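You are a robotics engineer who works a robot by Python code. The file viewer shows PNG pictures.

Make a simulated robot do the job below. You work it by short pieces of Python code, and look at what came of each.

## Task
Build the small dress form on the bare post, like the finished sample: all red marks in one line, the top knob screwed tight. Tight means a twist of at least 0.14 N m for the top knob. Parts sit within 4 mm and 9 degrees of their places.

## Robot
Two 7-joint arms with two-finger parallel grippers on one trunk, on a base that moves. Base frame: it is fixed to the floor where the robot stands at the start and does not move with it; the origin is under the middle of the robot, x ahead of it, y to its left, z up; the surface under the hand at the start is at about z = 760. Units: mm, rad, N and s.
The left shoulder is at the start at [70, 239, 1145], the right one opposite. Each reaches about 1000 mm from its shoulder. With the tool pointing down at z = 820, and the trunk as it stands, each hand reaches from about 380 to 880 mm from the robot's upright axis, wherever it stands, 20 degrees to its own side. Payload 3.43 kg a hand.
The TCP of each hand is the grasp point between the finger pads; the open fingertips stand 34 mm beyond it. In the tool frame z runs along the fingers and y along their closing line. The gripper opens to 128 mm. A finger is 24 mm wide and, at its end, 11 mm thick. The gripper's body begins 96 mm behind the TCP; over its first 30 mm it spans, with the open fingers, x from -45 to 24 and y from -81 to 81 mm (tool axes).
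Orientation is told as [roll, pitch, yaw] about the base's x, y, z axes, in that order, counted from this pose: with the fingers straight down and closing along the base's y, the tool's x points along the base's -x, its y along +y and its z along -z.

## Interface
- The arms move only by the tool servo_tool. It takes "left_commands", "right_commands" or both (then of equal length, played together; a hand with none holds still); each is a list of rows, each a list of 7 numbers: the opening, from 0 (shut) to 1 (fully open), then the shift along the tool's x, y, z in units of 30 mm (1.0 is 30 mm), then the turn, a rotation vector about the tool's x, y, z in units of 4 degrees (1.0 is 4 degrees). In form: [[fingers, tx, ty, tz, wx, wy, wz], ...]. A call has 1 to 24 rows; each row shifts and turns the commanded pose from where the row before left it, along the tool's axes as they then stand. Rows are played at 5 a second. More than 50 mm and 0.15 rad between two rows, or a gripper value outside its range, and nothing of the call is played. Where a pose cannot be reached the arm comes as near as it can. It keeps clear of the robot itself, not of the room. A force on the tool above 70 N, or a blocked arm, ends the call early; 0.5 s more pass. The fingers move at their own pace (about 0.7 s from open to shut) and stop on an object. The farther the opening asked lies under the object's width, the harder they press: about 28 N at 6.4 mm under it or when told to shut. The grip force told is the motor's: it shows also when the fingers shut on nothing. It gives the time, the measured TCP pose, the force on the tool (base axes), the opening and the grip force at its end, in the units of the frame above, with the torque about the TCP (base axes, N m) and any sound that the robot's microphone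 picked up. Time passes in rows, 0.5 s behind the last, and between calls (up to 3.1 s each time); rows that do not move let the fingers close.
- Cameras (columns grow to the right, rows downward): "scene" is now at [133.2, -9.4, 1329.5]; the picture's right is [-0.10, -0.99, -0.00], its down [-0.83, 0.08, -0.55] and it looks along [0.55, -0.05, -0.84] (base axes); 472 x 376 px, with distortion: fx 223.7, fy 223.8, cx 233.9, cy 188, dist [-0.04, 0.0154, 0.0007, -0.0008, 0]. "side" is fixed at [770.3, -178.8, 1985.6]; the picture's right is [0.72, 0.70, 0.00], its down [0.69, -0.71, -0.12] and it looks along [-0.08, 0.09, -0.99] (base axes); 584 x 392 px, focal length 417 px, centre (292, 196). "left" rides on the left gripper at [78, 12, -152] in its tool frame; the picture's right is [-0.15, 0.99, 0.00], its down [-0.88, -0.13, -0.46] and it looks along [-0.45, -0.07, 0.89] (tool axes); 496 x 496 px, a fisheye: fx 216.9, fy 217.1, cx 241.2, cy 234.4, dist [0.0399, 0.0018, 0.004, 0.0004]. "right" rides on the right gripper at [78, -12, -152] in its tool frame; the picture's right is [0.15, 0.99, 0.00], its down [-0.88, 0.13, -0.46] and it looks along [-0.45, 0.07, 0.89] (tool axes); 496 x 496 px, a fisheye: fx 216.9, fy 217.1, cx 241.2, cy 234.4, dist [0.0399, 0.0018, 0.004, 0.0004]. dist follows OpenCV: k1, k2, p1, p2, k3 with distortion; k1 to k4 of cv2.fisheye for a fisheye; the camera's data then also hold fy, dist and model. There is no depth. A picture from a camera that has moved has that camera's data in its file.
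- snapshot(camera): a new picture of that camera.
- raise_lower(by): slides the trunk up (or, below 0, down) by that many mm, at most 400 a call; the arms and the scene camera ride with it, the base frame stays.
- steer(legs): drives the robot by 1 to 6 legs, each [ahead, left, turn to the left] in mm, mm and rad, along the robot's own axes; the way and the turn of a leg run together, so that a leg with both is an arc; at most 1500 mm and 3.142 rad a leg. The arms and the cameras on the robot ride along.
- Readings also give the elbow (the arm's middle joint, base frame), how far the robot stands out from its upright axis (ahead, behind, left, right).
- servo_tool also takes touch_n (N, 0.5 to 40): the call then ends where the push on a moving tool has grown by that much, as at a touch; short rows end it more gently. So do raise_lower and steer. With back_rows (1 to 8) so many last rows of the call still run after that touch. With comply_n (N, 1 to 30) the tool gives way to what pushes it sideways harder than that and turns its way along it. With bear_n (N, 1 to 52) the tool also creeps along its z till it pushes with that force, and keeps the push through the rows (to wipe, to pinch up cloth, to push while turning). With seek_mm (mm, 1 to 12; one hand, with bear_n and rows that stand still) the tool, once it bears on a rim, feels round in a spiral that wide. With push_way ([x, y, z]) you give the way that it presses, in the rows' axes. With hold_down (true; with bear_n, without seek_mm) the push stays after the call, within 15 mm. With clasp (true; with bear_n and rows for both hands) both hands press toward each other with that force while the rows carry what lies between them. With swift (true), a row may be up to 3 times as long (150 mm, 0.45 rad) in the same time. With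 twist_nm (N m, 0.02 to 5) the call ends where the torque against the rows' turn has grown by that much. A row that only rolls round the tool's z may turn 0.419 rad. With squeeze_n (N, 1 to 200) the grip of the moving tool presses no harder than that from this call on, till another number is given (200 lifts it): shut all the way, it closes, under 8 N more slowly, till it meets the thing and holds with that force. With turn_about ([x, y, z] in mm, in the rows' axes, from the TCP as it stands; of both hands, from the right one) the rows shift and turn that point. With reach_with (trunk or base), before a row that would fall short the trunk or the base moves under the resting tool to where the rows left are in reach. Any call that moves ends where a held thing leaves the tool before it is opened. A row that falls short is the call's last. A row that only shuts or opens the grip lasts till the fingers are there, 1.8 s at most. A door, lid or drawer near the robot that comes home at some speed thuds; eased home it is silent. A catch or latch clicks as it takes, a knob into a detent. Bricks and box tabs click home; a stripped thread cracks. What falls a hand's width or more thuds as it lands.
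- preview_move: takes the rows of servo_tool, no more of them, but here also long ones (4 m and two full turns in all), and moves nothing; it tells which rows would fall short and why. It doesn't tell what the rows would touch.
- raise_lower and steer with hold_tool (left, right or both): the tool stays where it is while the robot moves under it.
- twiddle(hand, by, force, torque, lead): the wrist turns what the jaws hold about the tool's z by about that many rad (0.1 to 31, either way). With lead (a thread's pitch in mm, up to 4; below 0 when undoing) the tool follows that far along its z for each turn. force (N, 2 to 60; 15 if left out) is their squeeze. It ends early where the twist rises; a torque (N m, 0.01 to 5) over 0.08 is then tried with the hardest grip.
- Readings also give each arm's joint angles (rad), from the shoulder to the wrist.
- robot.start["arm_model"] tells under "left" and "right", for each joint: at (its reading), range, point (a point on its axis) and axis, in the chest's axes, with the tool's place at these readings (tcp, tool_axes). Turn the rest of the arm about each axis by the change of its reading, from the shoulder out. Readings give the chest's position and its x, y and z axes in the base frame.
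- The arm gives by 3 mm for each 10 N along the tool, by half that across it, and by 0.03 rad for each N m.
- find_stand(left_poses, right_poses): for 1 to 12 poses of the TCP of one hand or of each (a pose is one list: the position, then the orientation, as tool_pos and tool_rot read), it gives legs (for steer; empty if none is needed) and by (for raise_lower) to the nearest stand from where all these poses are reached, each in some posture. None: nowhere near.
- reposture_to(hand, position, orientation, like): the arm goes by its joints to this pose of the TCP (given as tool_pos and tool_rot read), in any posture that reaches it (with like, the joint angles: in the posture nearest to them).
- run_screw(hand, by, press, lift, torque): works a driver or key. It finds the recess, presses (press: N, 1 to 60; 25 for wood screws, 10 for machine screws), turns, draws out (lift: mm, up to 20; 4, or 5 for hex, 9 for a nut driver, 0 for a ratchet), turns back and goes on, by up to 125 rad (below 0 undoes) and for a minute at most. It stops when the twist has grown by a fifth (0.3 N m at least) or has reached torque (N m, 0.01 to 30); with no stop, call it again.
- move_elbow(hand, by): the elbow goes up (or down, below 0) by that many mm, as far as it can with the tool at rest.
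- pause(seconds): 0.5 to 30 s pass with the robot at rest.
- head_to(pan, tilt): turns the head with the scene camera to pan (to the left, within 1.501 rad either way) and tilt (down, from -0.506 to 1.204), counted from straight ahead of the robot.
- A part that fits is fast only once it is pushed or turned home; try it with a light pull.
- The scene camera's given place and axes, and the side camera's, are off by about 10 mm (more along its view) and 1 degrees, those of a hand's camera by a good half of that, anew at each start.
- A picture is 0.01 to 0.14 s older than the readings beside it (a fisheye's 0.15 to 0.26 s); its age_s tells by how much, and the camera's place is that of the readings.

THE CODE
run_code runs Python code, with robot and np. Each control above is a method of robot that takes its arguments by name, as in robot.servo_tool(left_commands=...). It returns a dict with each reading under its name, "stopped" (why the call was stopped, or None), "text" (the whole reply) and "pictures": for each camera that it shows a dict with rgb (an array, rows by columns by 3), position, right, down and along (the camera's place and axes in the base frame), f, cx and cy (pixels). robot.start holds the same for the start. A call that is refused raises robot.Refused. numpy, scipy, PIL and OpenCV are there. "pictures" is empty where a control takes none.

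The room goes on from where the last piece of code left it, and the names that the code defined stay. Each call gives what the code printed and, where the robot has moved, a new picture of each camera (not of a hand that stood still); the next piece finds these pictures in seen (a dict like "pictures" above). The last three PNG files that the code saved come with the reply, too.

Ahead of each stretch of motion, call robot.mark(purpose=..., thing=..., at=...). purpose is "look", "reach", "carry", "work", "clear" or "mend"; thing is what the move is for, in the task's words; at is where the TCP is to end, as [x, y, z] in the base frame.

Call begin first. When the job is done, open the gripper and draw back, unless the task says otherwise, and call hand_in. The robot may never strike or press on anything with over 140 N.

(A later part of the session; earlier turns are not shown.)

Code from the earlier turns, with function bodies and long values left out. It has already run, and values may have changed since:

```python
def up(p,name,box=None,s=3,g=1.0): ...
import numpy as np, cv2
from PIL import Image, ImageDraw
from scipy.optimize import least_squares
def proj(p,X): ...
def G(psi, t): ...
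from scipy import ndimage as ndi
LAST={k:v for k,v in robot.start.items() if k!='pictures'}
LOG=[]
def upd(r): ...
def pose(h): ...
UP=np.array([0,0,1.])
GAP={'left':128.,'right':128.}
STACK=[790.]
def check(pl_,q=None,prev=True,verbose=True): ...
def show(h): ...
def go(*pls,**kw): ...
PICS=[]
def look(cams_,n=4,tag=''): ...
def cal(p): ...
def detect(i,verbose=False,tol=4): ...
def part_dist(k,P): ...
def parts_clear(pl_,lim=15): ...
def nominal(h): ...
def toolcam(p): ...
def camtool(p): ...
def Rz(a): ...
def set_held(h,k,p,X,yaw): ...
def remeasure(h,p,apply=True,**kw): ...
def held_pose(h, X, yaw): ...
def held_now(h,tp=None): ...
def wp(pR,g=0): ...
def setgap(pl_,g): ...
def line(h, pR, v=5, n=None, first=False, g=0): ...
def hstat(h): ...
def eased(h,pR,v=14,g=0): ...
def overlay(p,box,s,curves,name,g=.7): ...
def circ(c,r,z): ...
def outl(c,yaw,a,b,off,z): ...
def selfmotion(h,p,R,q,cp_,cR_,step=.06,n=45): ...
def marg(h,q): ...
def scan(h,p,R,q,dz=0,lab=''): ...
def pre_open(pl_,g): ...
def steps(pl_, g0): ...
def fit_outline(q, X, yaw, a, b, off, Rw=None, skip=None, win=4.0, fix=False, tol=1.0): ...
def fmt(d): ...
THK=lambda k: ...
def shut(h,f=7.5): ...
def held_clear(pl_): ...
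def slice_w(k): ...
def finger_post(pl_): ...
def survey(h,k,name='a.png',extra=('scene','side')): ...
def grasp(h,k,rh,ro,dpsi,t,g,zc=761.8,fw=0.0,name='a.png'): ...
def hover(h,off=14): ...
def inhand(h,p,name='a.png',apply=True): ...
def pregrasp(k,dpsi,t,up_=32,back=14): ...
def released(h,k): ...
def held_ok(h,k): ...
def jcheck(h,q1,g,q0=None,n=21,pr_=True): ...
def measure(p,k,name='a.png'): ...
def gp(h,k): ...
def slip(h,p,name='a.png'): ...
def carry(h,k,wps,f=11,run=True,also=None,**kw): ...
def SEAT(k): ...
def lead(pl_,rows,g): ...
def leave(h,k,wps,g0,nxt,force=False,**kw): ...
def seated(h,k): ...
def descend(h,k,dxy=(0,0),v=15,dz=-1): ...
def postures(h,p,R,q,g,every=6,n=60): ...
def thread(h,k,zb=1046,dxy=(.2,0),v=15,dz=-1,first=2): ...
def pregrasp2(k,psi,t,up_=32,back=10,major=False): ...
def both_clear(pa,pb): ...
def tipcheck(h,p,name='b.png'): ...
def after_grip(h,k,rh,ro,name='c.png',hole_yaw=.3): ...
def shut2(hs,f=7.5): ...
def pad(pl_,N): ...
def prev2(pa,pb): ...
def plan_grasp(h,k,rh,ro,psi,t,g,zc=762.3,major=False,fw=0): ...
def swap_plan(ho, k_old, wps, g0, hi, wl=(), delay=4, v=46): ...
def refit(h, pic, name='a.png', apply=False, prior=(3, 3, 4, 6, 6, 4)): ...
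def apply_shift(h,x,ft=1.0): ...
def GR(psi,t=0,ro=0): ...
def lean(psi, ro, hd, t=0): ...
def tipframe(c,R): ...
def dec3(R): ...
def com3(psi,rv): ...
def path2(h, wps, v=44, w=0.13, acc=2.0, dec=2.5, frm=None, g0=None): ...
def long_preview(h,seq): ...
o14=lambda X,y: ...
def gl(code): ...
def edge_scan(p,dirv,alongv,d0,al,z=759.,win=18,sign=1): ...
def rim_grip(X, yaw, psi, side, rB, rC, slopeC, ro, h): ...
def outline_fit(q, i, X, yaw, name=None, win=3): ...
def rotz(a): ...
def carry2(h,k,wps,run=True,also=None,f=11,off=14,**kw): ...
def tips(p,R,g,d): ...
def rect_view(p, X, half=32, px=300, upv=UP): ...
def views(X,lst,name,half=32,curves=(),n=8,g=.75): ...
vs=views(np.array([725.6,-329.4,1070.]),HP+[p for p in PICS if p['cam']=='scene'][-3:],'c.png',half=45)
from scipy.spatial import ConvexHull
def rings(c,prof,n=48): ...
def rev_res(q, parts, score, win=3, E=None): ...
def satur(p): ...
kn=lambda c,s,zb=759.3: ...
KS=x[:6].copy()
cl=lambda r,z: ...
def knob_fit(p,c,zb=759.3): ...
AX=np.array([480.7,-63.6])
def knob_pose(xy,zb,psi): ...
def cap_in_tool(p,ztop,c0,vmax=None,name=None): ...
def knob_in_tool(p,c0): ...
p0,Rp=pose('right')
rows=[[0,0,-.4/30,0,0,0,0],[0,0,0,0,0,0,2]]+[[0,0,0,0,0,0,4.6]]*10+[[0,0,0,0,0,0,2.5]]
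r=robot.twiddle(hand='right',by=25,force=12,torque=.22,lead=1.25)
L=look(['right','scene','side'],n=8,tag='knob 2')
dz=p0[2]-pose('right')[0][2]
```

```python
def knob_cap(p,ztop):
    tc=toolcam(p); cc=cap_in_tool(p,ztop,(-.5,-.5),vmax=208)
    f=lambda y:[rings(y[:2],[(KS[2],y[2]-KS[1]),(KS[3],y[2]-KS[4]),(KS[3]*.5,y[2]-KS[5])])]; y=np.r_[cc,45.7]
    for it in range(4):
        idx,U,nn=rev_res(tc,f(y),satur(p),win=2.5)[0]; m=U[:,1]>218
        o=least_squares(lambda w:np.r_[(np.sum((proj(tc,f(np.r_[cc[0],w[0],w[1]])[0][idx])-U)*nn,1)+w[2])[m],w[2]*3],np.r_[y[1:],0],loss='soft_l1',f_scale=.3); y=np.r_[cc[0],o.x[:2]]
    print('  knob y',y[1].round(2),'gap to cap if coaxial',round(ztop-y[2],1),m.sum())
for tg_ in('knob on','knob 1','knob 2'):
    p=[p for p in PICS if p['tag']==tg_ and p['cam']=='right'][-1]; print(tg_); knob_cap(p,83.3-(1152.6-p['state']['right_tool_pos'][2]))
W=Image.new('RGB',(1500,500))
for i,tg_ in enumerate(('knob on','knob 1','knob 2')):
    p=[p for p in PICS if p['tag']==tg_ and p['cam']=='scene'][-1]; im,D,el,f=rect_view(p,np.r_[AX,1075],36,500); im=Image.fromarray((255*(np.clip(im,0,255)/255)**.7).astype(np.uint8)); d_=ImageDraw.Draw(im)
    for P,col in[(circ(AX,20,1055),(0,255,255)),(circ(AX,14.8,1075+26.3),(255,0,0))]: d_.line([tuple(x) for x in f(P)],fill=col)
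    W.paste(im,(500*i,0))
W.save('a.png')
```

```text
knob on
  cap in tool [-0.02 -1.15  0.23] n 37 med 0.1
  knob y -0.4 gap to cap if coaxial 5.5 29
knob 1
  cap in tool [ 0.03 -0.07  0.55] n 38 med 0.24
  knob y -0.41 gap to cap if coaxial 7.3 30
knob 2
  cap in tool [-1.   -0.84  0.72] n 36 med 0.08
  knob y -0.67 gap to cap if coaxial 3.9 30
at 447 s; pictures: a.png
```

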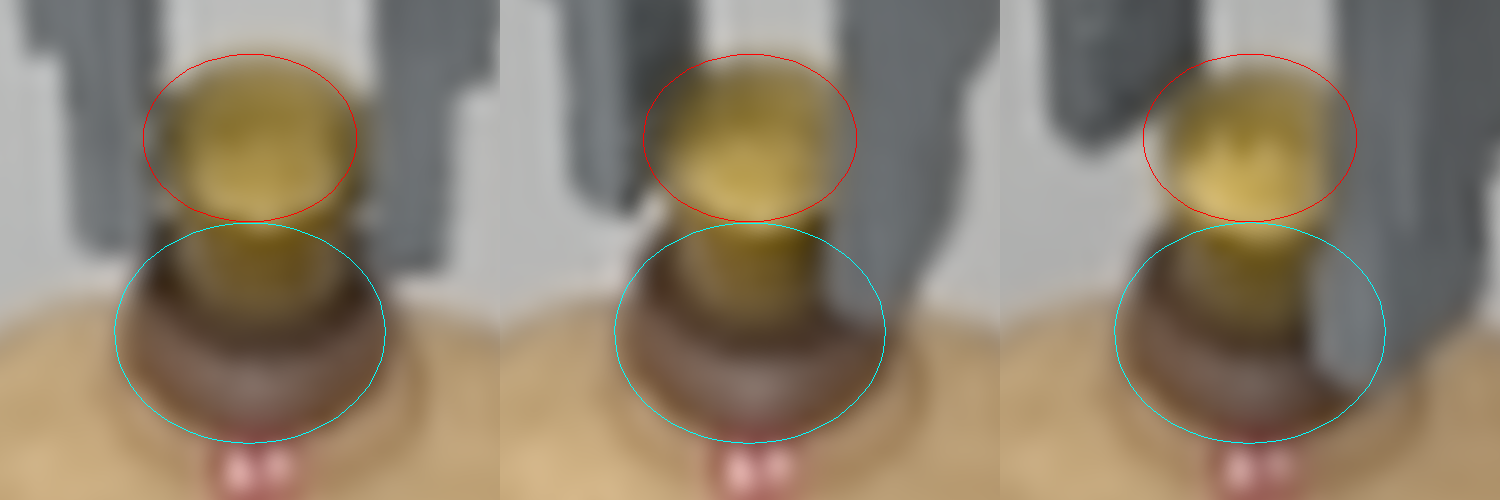

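```python
r=robot.twiddle(hand='right',by=31,force=12,torque=.22,lead=1.0); upd(r); print(r['stopped']); print(r['text'][-900:]); show('right')
L=look(['right','scene','side'],n=8,tag='knob 3'); print(camtool(L['right'])[0].round(1))
knob_cap(L['right'],83.3-(1152.6-pose('right')[0][2]))
def knob_views(tags):
    W=Image.new('RGB',(500*len(tags),500))
    for i,tg_ in enumerate(tags):
        p=[p for p in PICS if p['tag']==tg_ and p['cam']=='scene'][-1]; im,D,el,f=rect_view(p,np.r_[AX,1075],36,500); im=Image.fromarray((255*(np.clip(im,0,255)/255)**.7).astype(np.uint8)); d_=ImageDraw.Draw(im)
        for P,col in[(circ(AX,20,1055),(0,255,255)),(circ(AX,14.8,1075+26.3),(255,0,0))]: d_.line([tuple(x) for x in f(P)],fill=col)
        W.paste(im,(500*i,0))
    W.save('a.png')
knob_views(('knob on','knob 2','knob 3')); up(L['scene'],'b.png',(205,135,285,250),8)
```

```text
the twist at the wrist rose to the torque asked for
-0.19]
left_ft_torque: [0.0, -0.03, 0.0]
left_finger_gap: 61.7
left_gripper_force: 0.0
left_joint angles: [1.89, 0.773, -2.025, 2.028, -1.463, 1.265, -0.471]
left_elbow: [384.6, 518.7, 1462.2]
right_tool_pos: [481.2, -65.8, 1118.3]
right_tool_rot: [0.004, 0.003, -0.308]
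right_ft_force: [0.5, -0.8, 0.0]
right_mean force: [-0.35, 0.03, -0.22]
right_ft_torque: [-0.01, 0.01, -0.01]
right_finger_gap: 46.1
right_gripper_force: 0.1
right_joint angles: [1.23, 0.426, -1.211, 2.11, 1.403, -1.901, 1.908]
right_elbow: [455.0, -386.6, 1249.5]
trunk travel left (down, up): [-854.0, 86.0]
robot x, y, heading: [1.6, -3.7, 0.002]
stands out: [608.0, 299.0, 599.0, 463.0]
chest position: [5.4, 2.0, 1372.6]
chest axes: [[1.0, 0.0, -0.0042], [0.0, 1.0, -0.0007], [0.0042, 0.0007, 1.0]]
head pan, tilt: [-0.101, 0.988]
fingers rolled: 5.585
strokes: 4
stopped: the twist at the wrist rose to the torque asked for
right t 481.9 stop the twist at the wrist rose to the torque asked for tcp [ 481.2  -65.8 1118.3] psi,t,roll 162.35 -0.17 0.23 corner [ 481.5  -65.8 1084.3] 
   F [0.5, -0.8, 0.0] M [-0.01, 0.01, -0.01] gap 46.1 grip 0.1 q [1.23, 0.43, -1.21, 2.11, 1.4, -1.9, 1.91] elbow [455.0, -386.6, 1249.5] chest [5.4, 2.0, 1372.6]
   text: ['fingers rolled: 5.585', 'strokes: 4', 'stopped: the twist at the wrist rose to the torque asked for']
[ 479.2  -65.8 1118.1]
  cap in tool [ 0.35 -0.24  0.57] n 37 med 0.1
  knob y -0.41 gap to cap if coaxial 3.4 29
at 482 s; pictures: scene, right, side, a.png, b.png
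```

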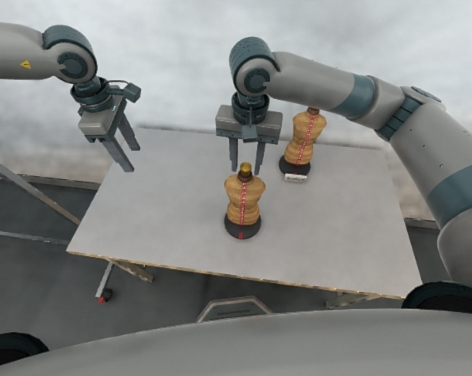

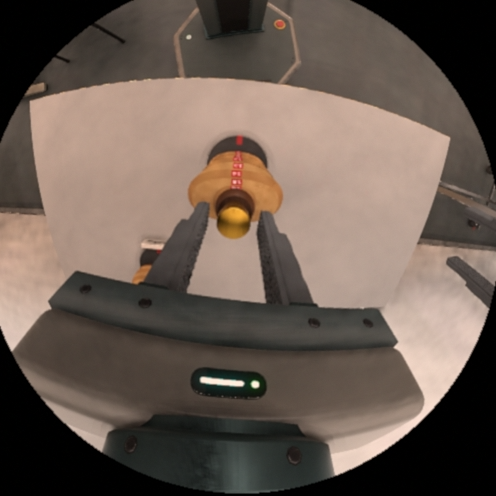

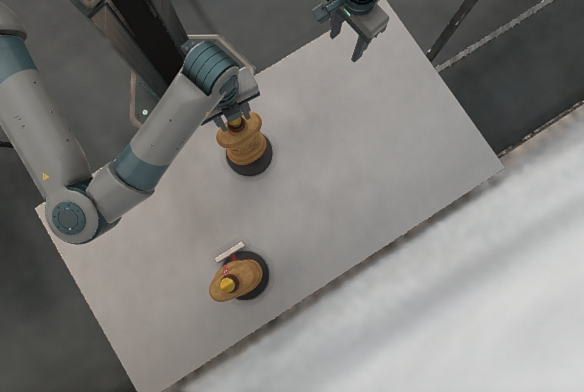

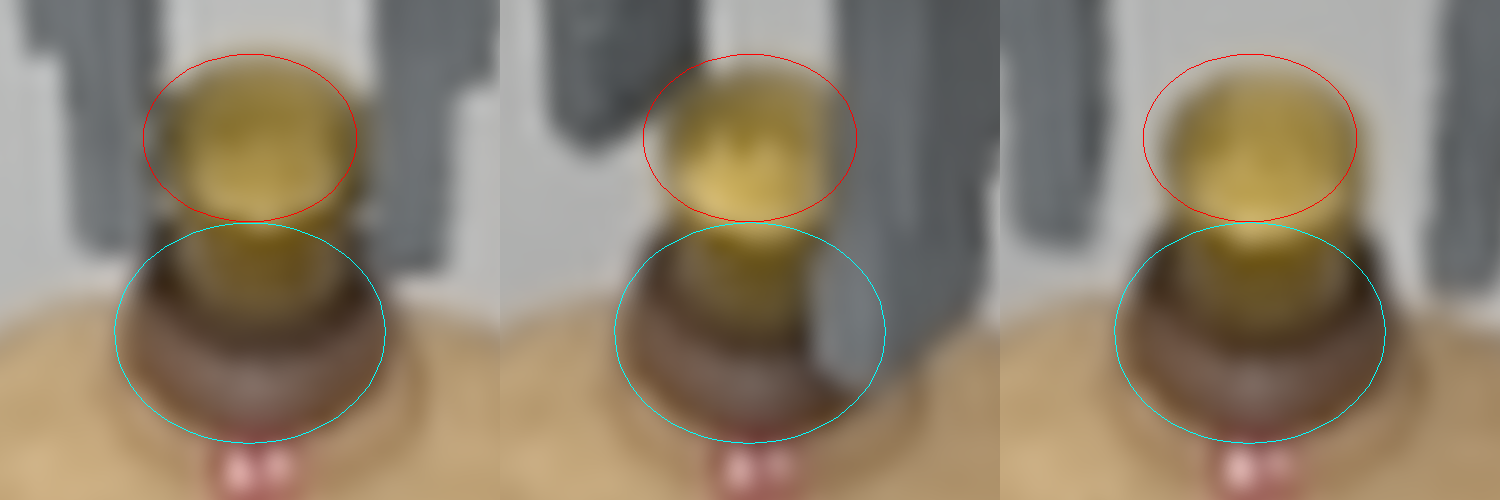

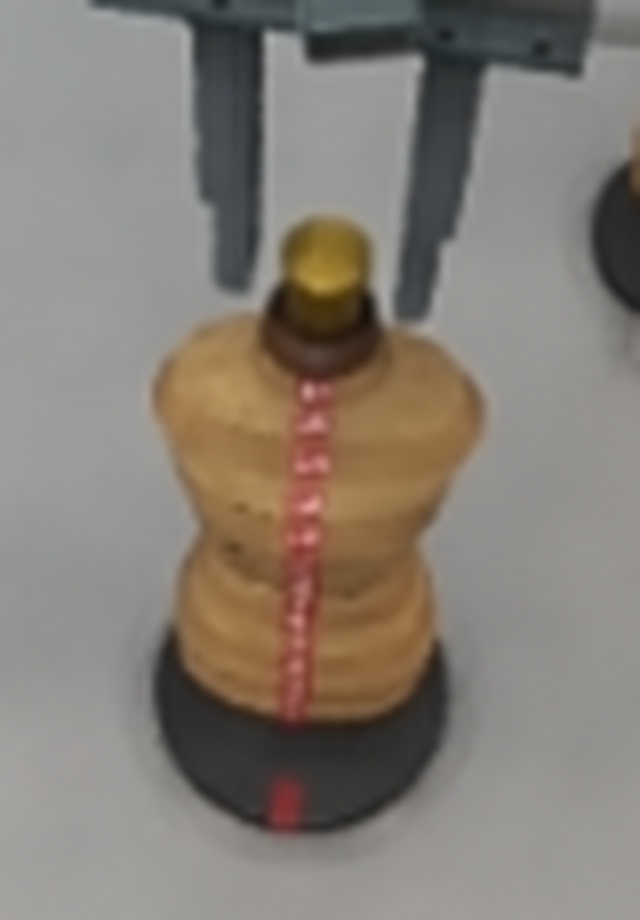

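```python
def top_fit(p,xy,zc=1055.5,zk=1069.5,px=360,half=40,fixxy=True):
    # fit a flat-shaded model (cap, neck, head) to colour classes of a straightened view
    X=np.r_[xy,1075]; im,D,el,f=rect_view(p,X,half,px); im=np.clip(im,1,255); S=im.sum(2)
    yel=ndi.gaussian_filter((im[...,1]-im[...,2])/S,1); Y=ndi.gaussian_filter(im@np.array([.3,.59,.11],np.float32),1); k=px/(2*half)
    def edges(P,score,sel,win=3.2):
        uv=f(P); idx=ConvexHull(uv).vertices; U=uv[idx]; t_=np.roll(U,-1,0)-np.roll(U,1,0); nn=np.c_[t_[:,1],-t_[:,0]]; nn/=np.linalg.norm(nn,axis=1)[:,None]
        s=np.linspace(-win,win,33)*k; Q=U[:,None]+nn[:,None]*s[None,:,None]; v=ndi.map_coordinates(score,[Q[...,1]-.5,Q[...,0]-.5],order=1); a,b=v[:,:3].mean(1),v[:,-3:].mean(1)
        e=s[0]+(s[1]-s[0])*(np.clip((v-b[:,None])/(a-b+1e-9)[:,None],0,1).sum(1)-.5); m=sel(nn)&((a-b)>.3*np.percentile((a-b)[sel(nn)],80)); return idx[m],(U+nn*e[:,None])[m],nn[m]
    o_=np.array(cal(p)['position'],float); side=np.cross(X-o_,UP); side/=np.linalg.norm(side)
    head=lambda x:rings(X+side*x[0],[(13.8,x[2]+18.8),(14.8,x[2]+26.3),(7.4,x[2]+29.8)],n=96); cap=lambda x:rings(X+side*x[0],[(20,x[1]),(18,x[1]+14)],n=96)
    x=np.array([0,zc,zk,0,0.])
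    for it in range(5):
        Eh=edges(head(x),yel,lambda n:n[:,1]<.15); Ec=edges(cap(x),-Y,lambda n:n[:,1]>-.1)
        g=lambda x:np.r_[np.sum((f(head(x)[Eh[0]])-Eh[1])*Eh[2],1)/k+x[3],np.sum((f(cap(x)[Ec[0]])-Ec[1])*Ec[2],1)/k+x[4],x[3]*3,x[4]*3]
        x=least_squares(g,x,loss='soft_l1',f_scale=.4).x
    print(p['cam'],p['tag'],'d',round(D),'el',round(el),'cap bottom',x[1].round(1),'knob bottom',x[2].round(1),'diff',round(x[2]-x[1],1),x[3:].round(1))
    I=Image.fromarray((255*(im/255)**.7).astype(np.uint8)); d_=ImageDraw.Draw(I); c=X+side*x[0]
    for P,col in[(circ(c[:2],20,x[1]),(0,255,255)),(circ(c[:2],14.8,x[2]+26.3),(255,0,0)),(circ(c[:2],11,x[2]),(0,0,255))]: d_.line([tuple(u) for u in f(P)],fill=col)
    return I
SXY=np.array([725.6,-329.4]); ims=[top_fit(L['scene'],AX),top_fit([p for p in PICS if p['tag']=='knob on' and p['cam']=='scene'][-1],AX,zk=1074),top_fit([p for p in PICS if p['tag']=='pre knob' and p['cam']=='scene'][-1],SXY),top_fit([p for p in PICS if p['tag']=='check' and p['cam']=='scene'][-1],SXY)]
ims+=[top_fit(p,SXY) for p in vs[:4]]
W=Image.new('RGB',(1440,720))
for i,I in enumerate(ims): W.paste(I,(360*(i%4),360*(i//4)))
W.save('a.png')
```

```text
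scene knob 3 d 592 el 53 cap bottom 1055.2 knob bottom 1072.7 diff 17.5 [-0.9  0.3]
scene knob on d 592 el 53 cap bottom 1054.8 knob bottom 1073.9 diff 19.2 [-0.4  0.3]
scene pre knob d 828 el 35 cap bottom 1055.3 knob bottom 1070.0 diff 14.7 [-0.4  0.1]
scene check d 775 el 29 cap bottom 1055.7 knob bottom 1071.1 diff 15.3 [-0.7  0.3]
left caught 5 d 433 el 25 cap bottom 1057.4 knob bottom 1073.9 diff 16.5 [-1.   0.4]
left collar on d 436 el 21 cap bottom 1054.2 knob bottom 1071.1 diff 16.9 [-0.9  0.4]
left plate on d 439 el 22 cap bottom 1055.6 knob bottom 1072.0 diff 16.4 [-0.8  0.6]
left hover 9 d 441 el 31 cap bottom 1057.1 knob bottom 1072.8 diff 15.6 [-0.8  0.5]
at 482 s; pictures: a.png
```

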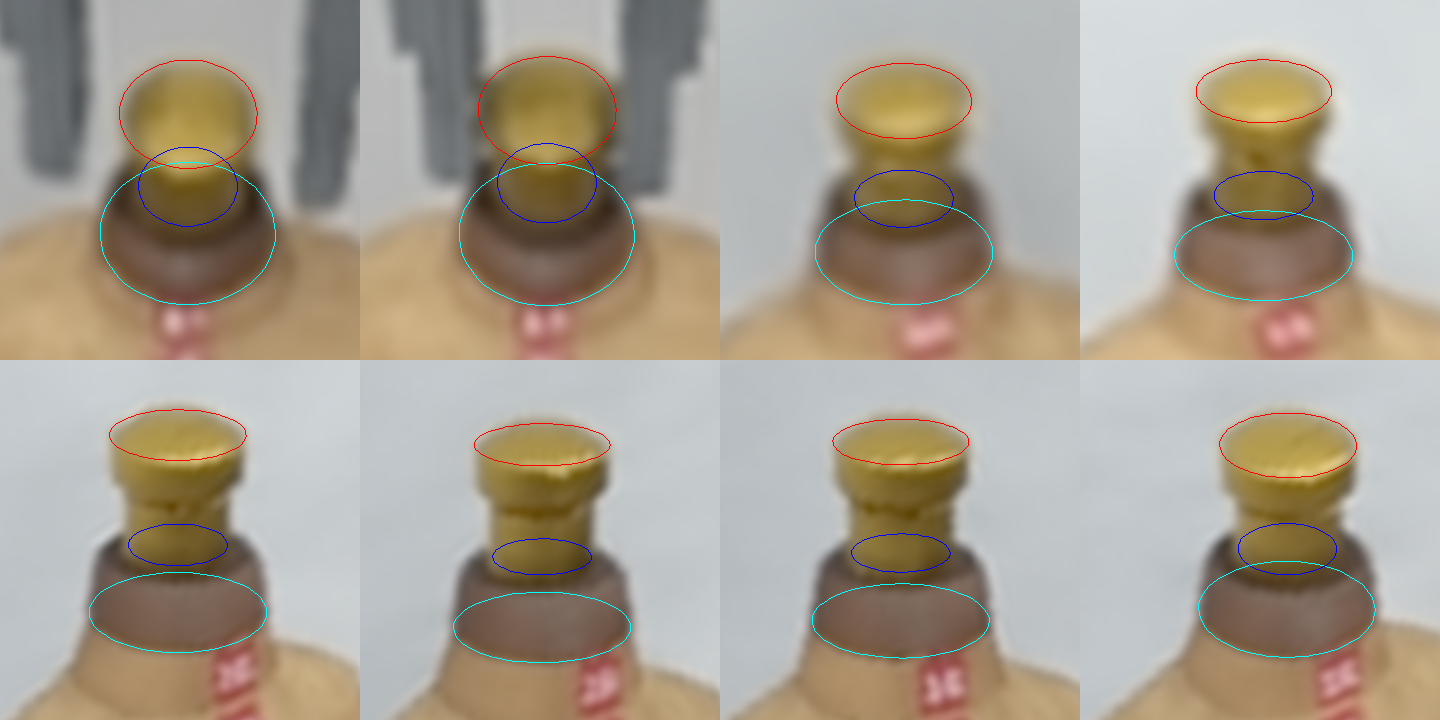

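```python
p1,Rp=pose('right'); GAP['right']=46; STACK[0]=1101
pe=np.array([440,-385,1140.])
pr=path2('right',[(p1+np.array([0,0,26]),Rp,64),(p1+np.array([-2,-25,48]),G(163,0),72),(pe,G(170,0),80)],v=36); steps(pr,46); qs=np.array(check(pr,prev=False)); print([np.round(p,0).tolist() for p,R in pr['poses'][:6]],np.round(pr['gaps']))
pv=robot.preview_move(right_commands=pr['rows'])['text']; print(pv)
if pv=='every row is in reach':
    robot.mark(purpose='clear',thing='top knob',at=[float(v) for v in pe])
    r=go(pr)
    L=look(['right','left','scene','side'],n=8,tag='final')
    ims=[top_fit(L['right'],AX),top_fit(L['scene'],AX),top_fit(L['scene'],SXY),top_fit(vs[3],SXY)]
    W=Image.new('RGB',(1440,360))
    for i,I in enumerate(ims): W.paste(I,(360*i,0))
    W.save('a.png')
    W=Image.new('RGB',(1400,700))
    for i,(p,xy) in enumerate([(L['right'],AX),(L['scene'],AX)]):
        im,D,el,f=rect_view(p,np.r_[xy,930],185,700); W.paste(Image.fromarray((255*(np.clip(im,0,255)/255)**.8).astype(np.uint8)),(700*i,0))
    W.save('b.png')
```

```text
right rows 12 ikerr 0.0 q [1.08, 1.25, -0.98, 2.25, 1.53, -1.76, 1.12] | close: {'fing-post': (27, 0), 'fing-stack': (-3, 0)}
[[481.0, -66.0, 1132.0], [480.0, -77.0, 1160.0], [477.0, -110.0, 1166.0], [474.0, -145.0, 1166.0], [470.0, -180.0, 1165.0], [465.0, -215.0, 1164.0]] [57. 70. 73. 73. 80. 80. 80. 80. 80. 80. 80. 80.]
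every row is in reach
right t 485.0 stop None tcp [ 440.  -387.5 1139.3] psi,t,roll 170.09 -0.06 0.4 corner [ 440.1 -387.3 1105.3] 
   F [0.1, -0.2, 0.7] M [0.03, -0.03, 0.02] gap 80.2 grip 0.0 q [1.33, 1.29, -1.29, 2.26, 1.56, -1.65, 1.13] elbow [213.0, -641.0, 1346.7] chest [5.8, -1.6, 1374.3]
   text: ["right joints allow a turn about the tool's z of: [1.745, -4.014]"]
   off aim [ 0.  -2.5 -0.7] [ 0.4  -0.01  0.09]
right final d 401 el 33 cap bottom 1052.6 knob bottom 1071.5 diff 18.9 [-1.   0.5]
scene final d 594 el 53 cap bottom 1055.4 knob bottom 1071.2 diff 15.8 [-0.5  0.5]
scene final d 828 el 35 cap bottom 1055.5 knob bottom 1070.2 diff 14.7 [-0.5  0.3]
left hover 9 d 441 el 31 cap bottom 1057.1 knob bottom 1072.8 diff 15.6 [-0.8  0.5]
at 485 s; pictures: scene, right, side, a.png, b.png
```

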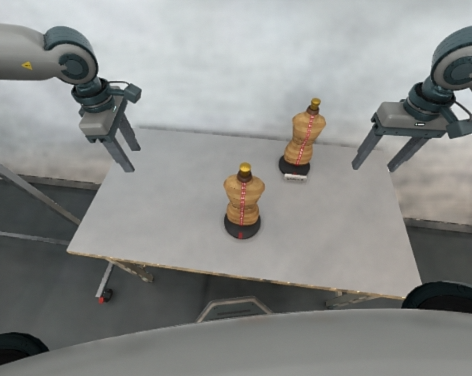

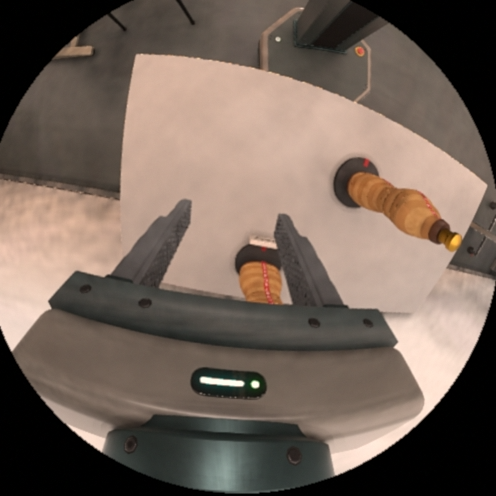

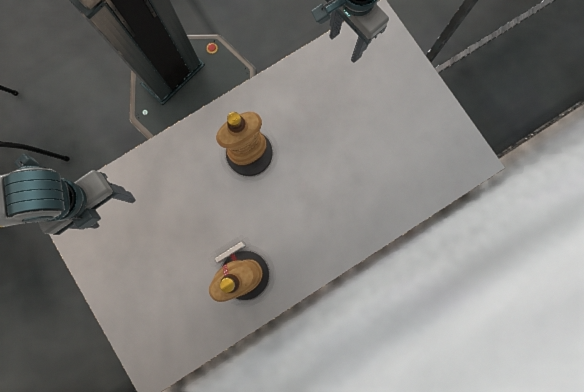

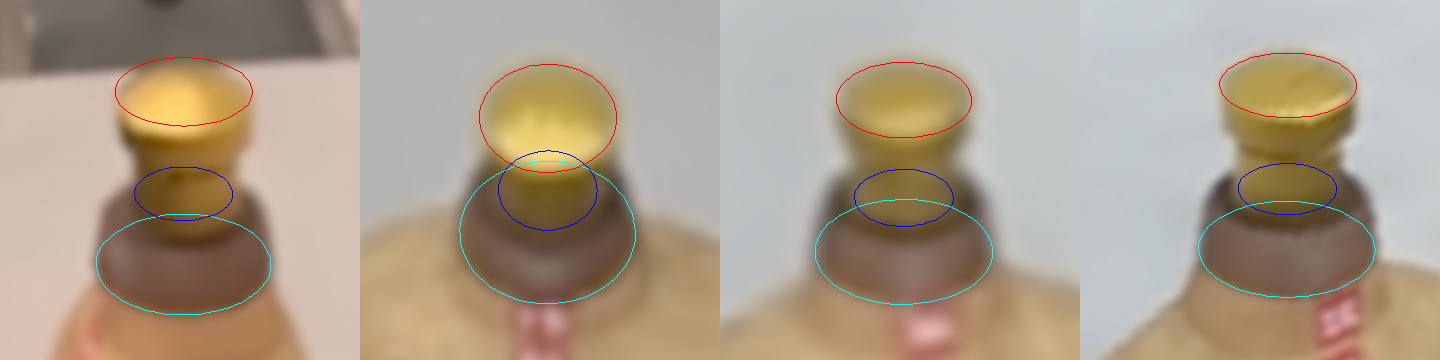

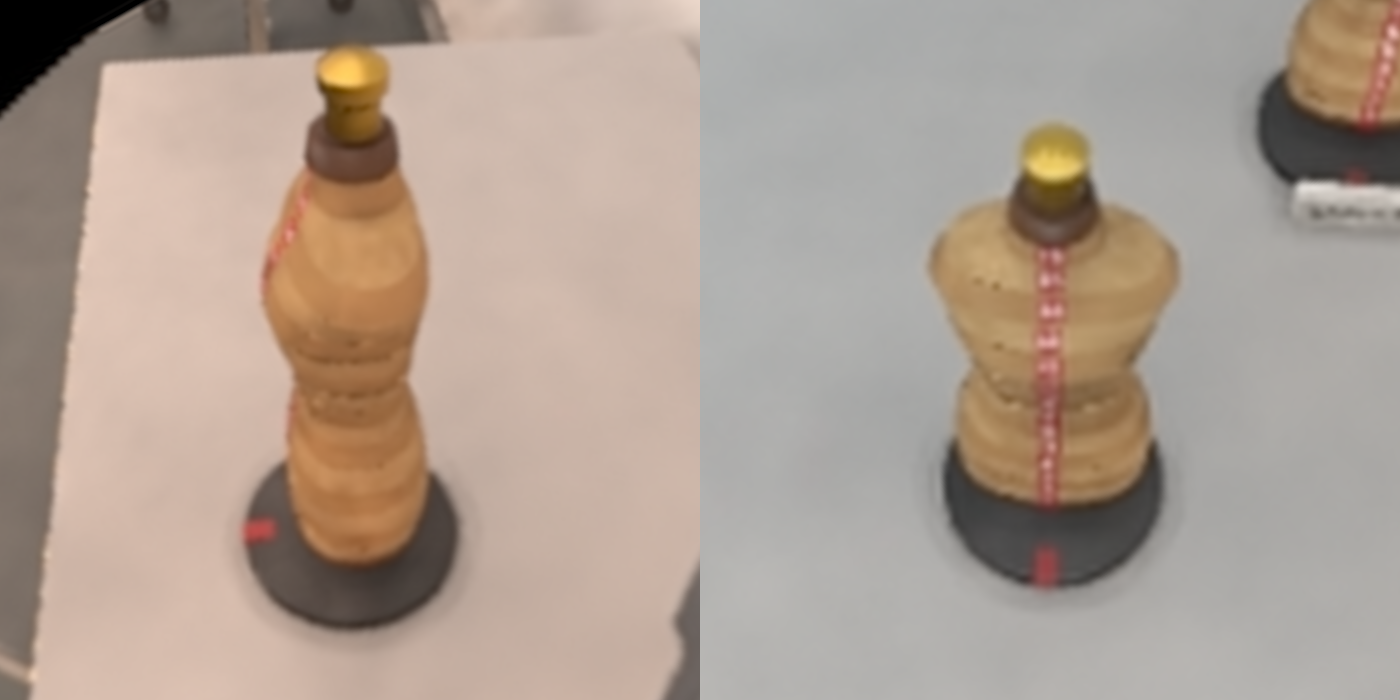

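```python
a=np.asarray(robot.start['pictures']['side']['rgb'],float); b=np.asarray(L['side']['rgb'],float)
W=Image.new('RGB',(1300,1050))
for i,im in enumerate((a,b)): W.paste(Image.fromarray((255*(np.clip(im,0,255)/255)**.75).astype(np.uint8)).crop((175,100,305,310)).resize((650,1050),Image.LANCZOS),(650*i,0))
W.save('a.png')
up(L['scene'],'b.png',(205,90,345,250),7)
print(LAST['left_finger_gap'],LAST['right_finger_gap'],LAST['left_ft_force'],LAST['right_ft_force'])
print([l for r_ in LOG if isinstance(r_,dict) for l in str(r_.get('text','')).split('\n') if any(w in l.lower() for w in('sound','thud','crack','click','heard'))])
```

```text
61.7 80.2 [0.6, 0.3, 0.1] [0.1, -0.2, 0.7]
[]
at 485 s; pictures: a.png, b.png
```

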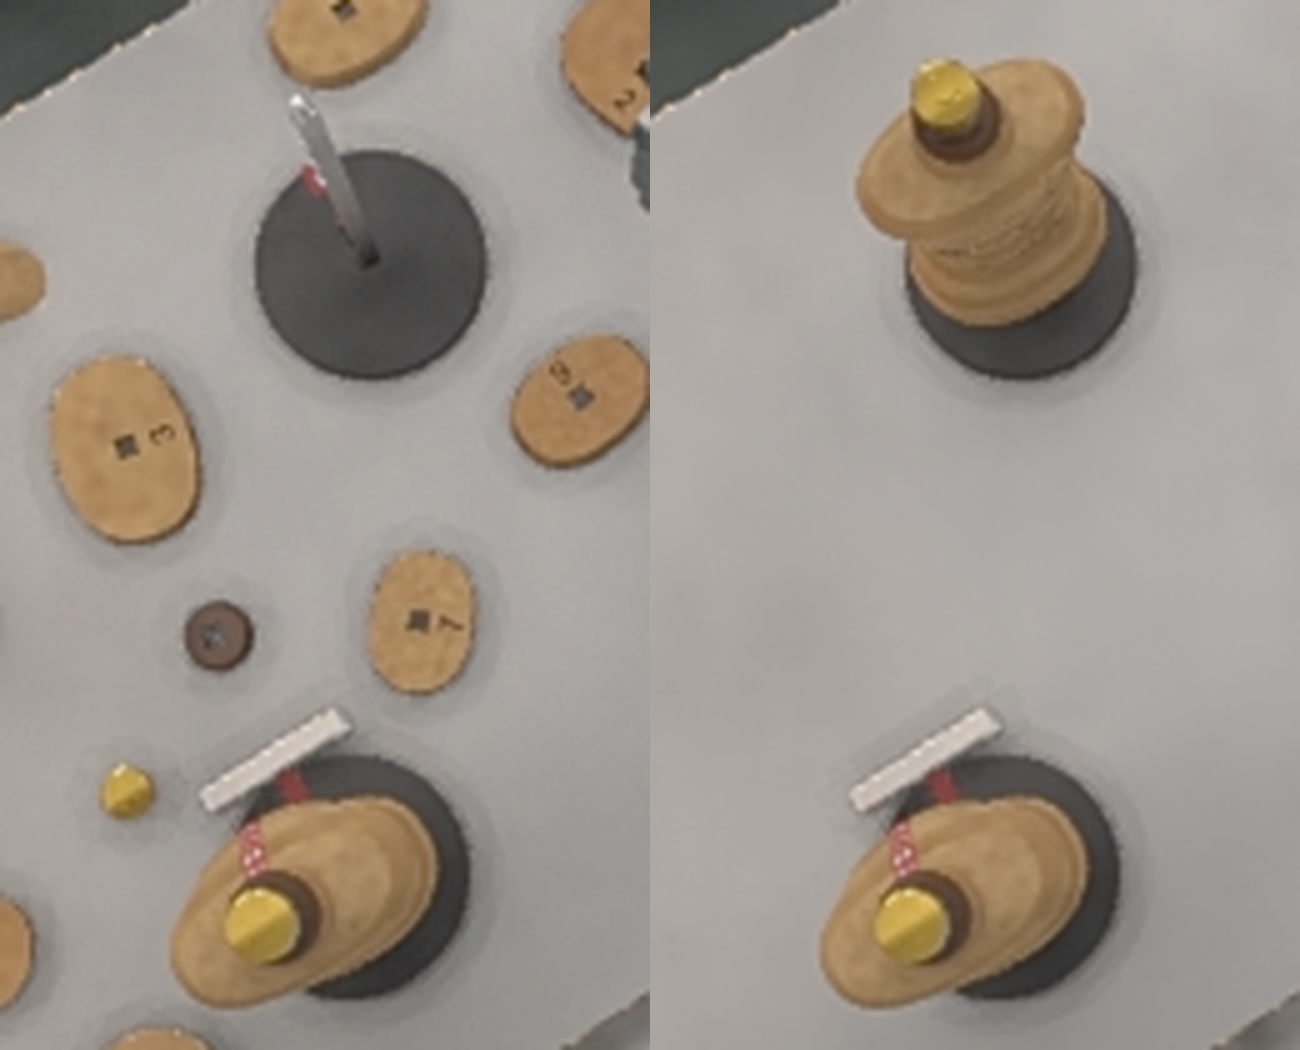

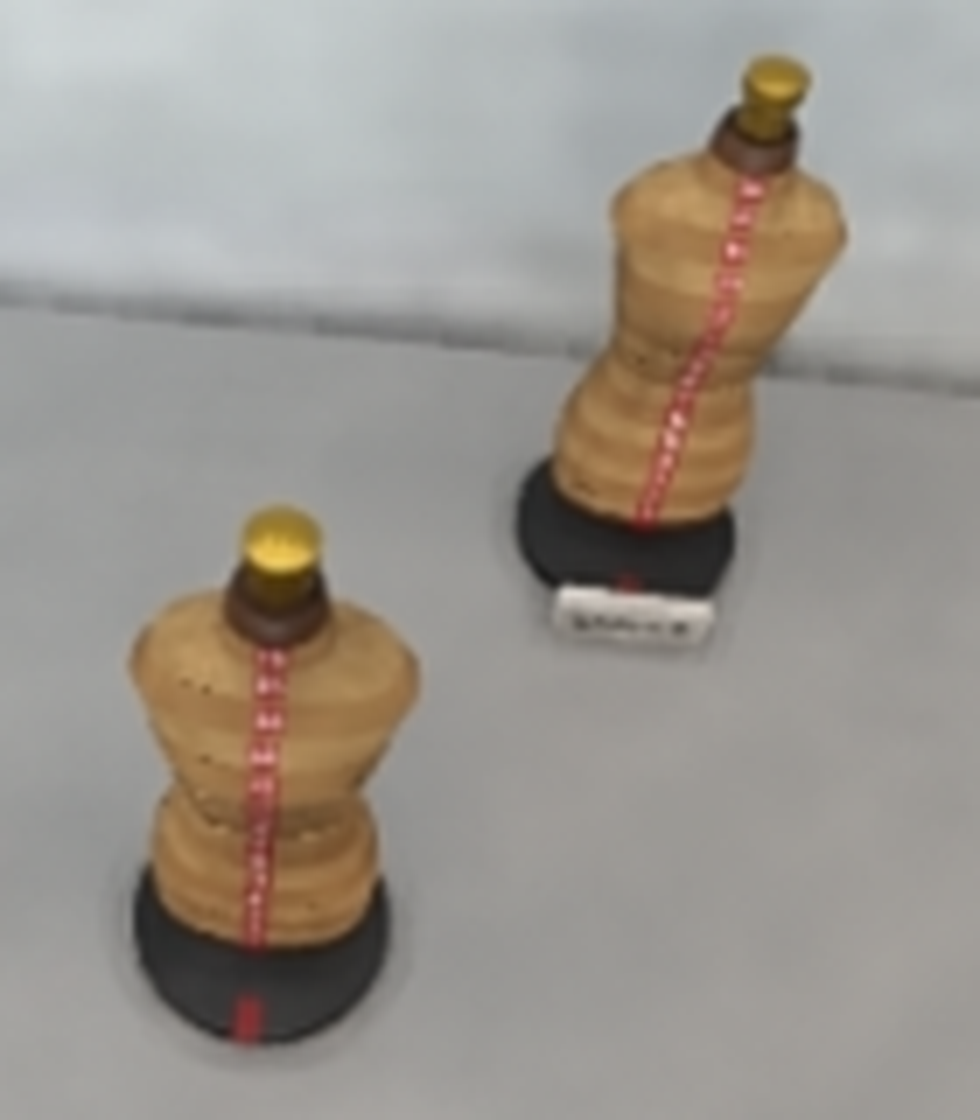

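Request:
hand_in()

```text
Handed in.
```

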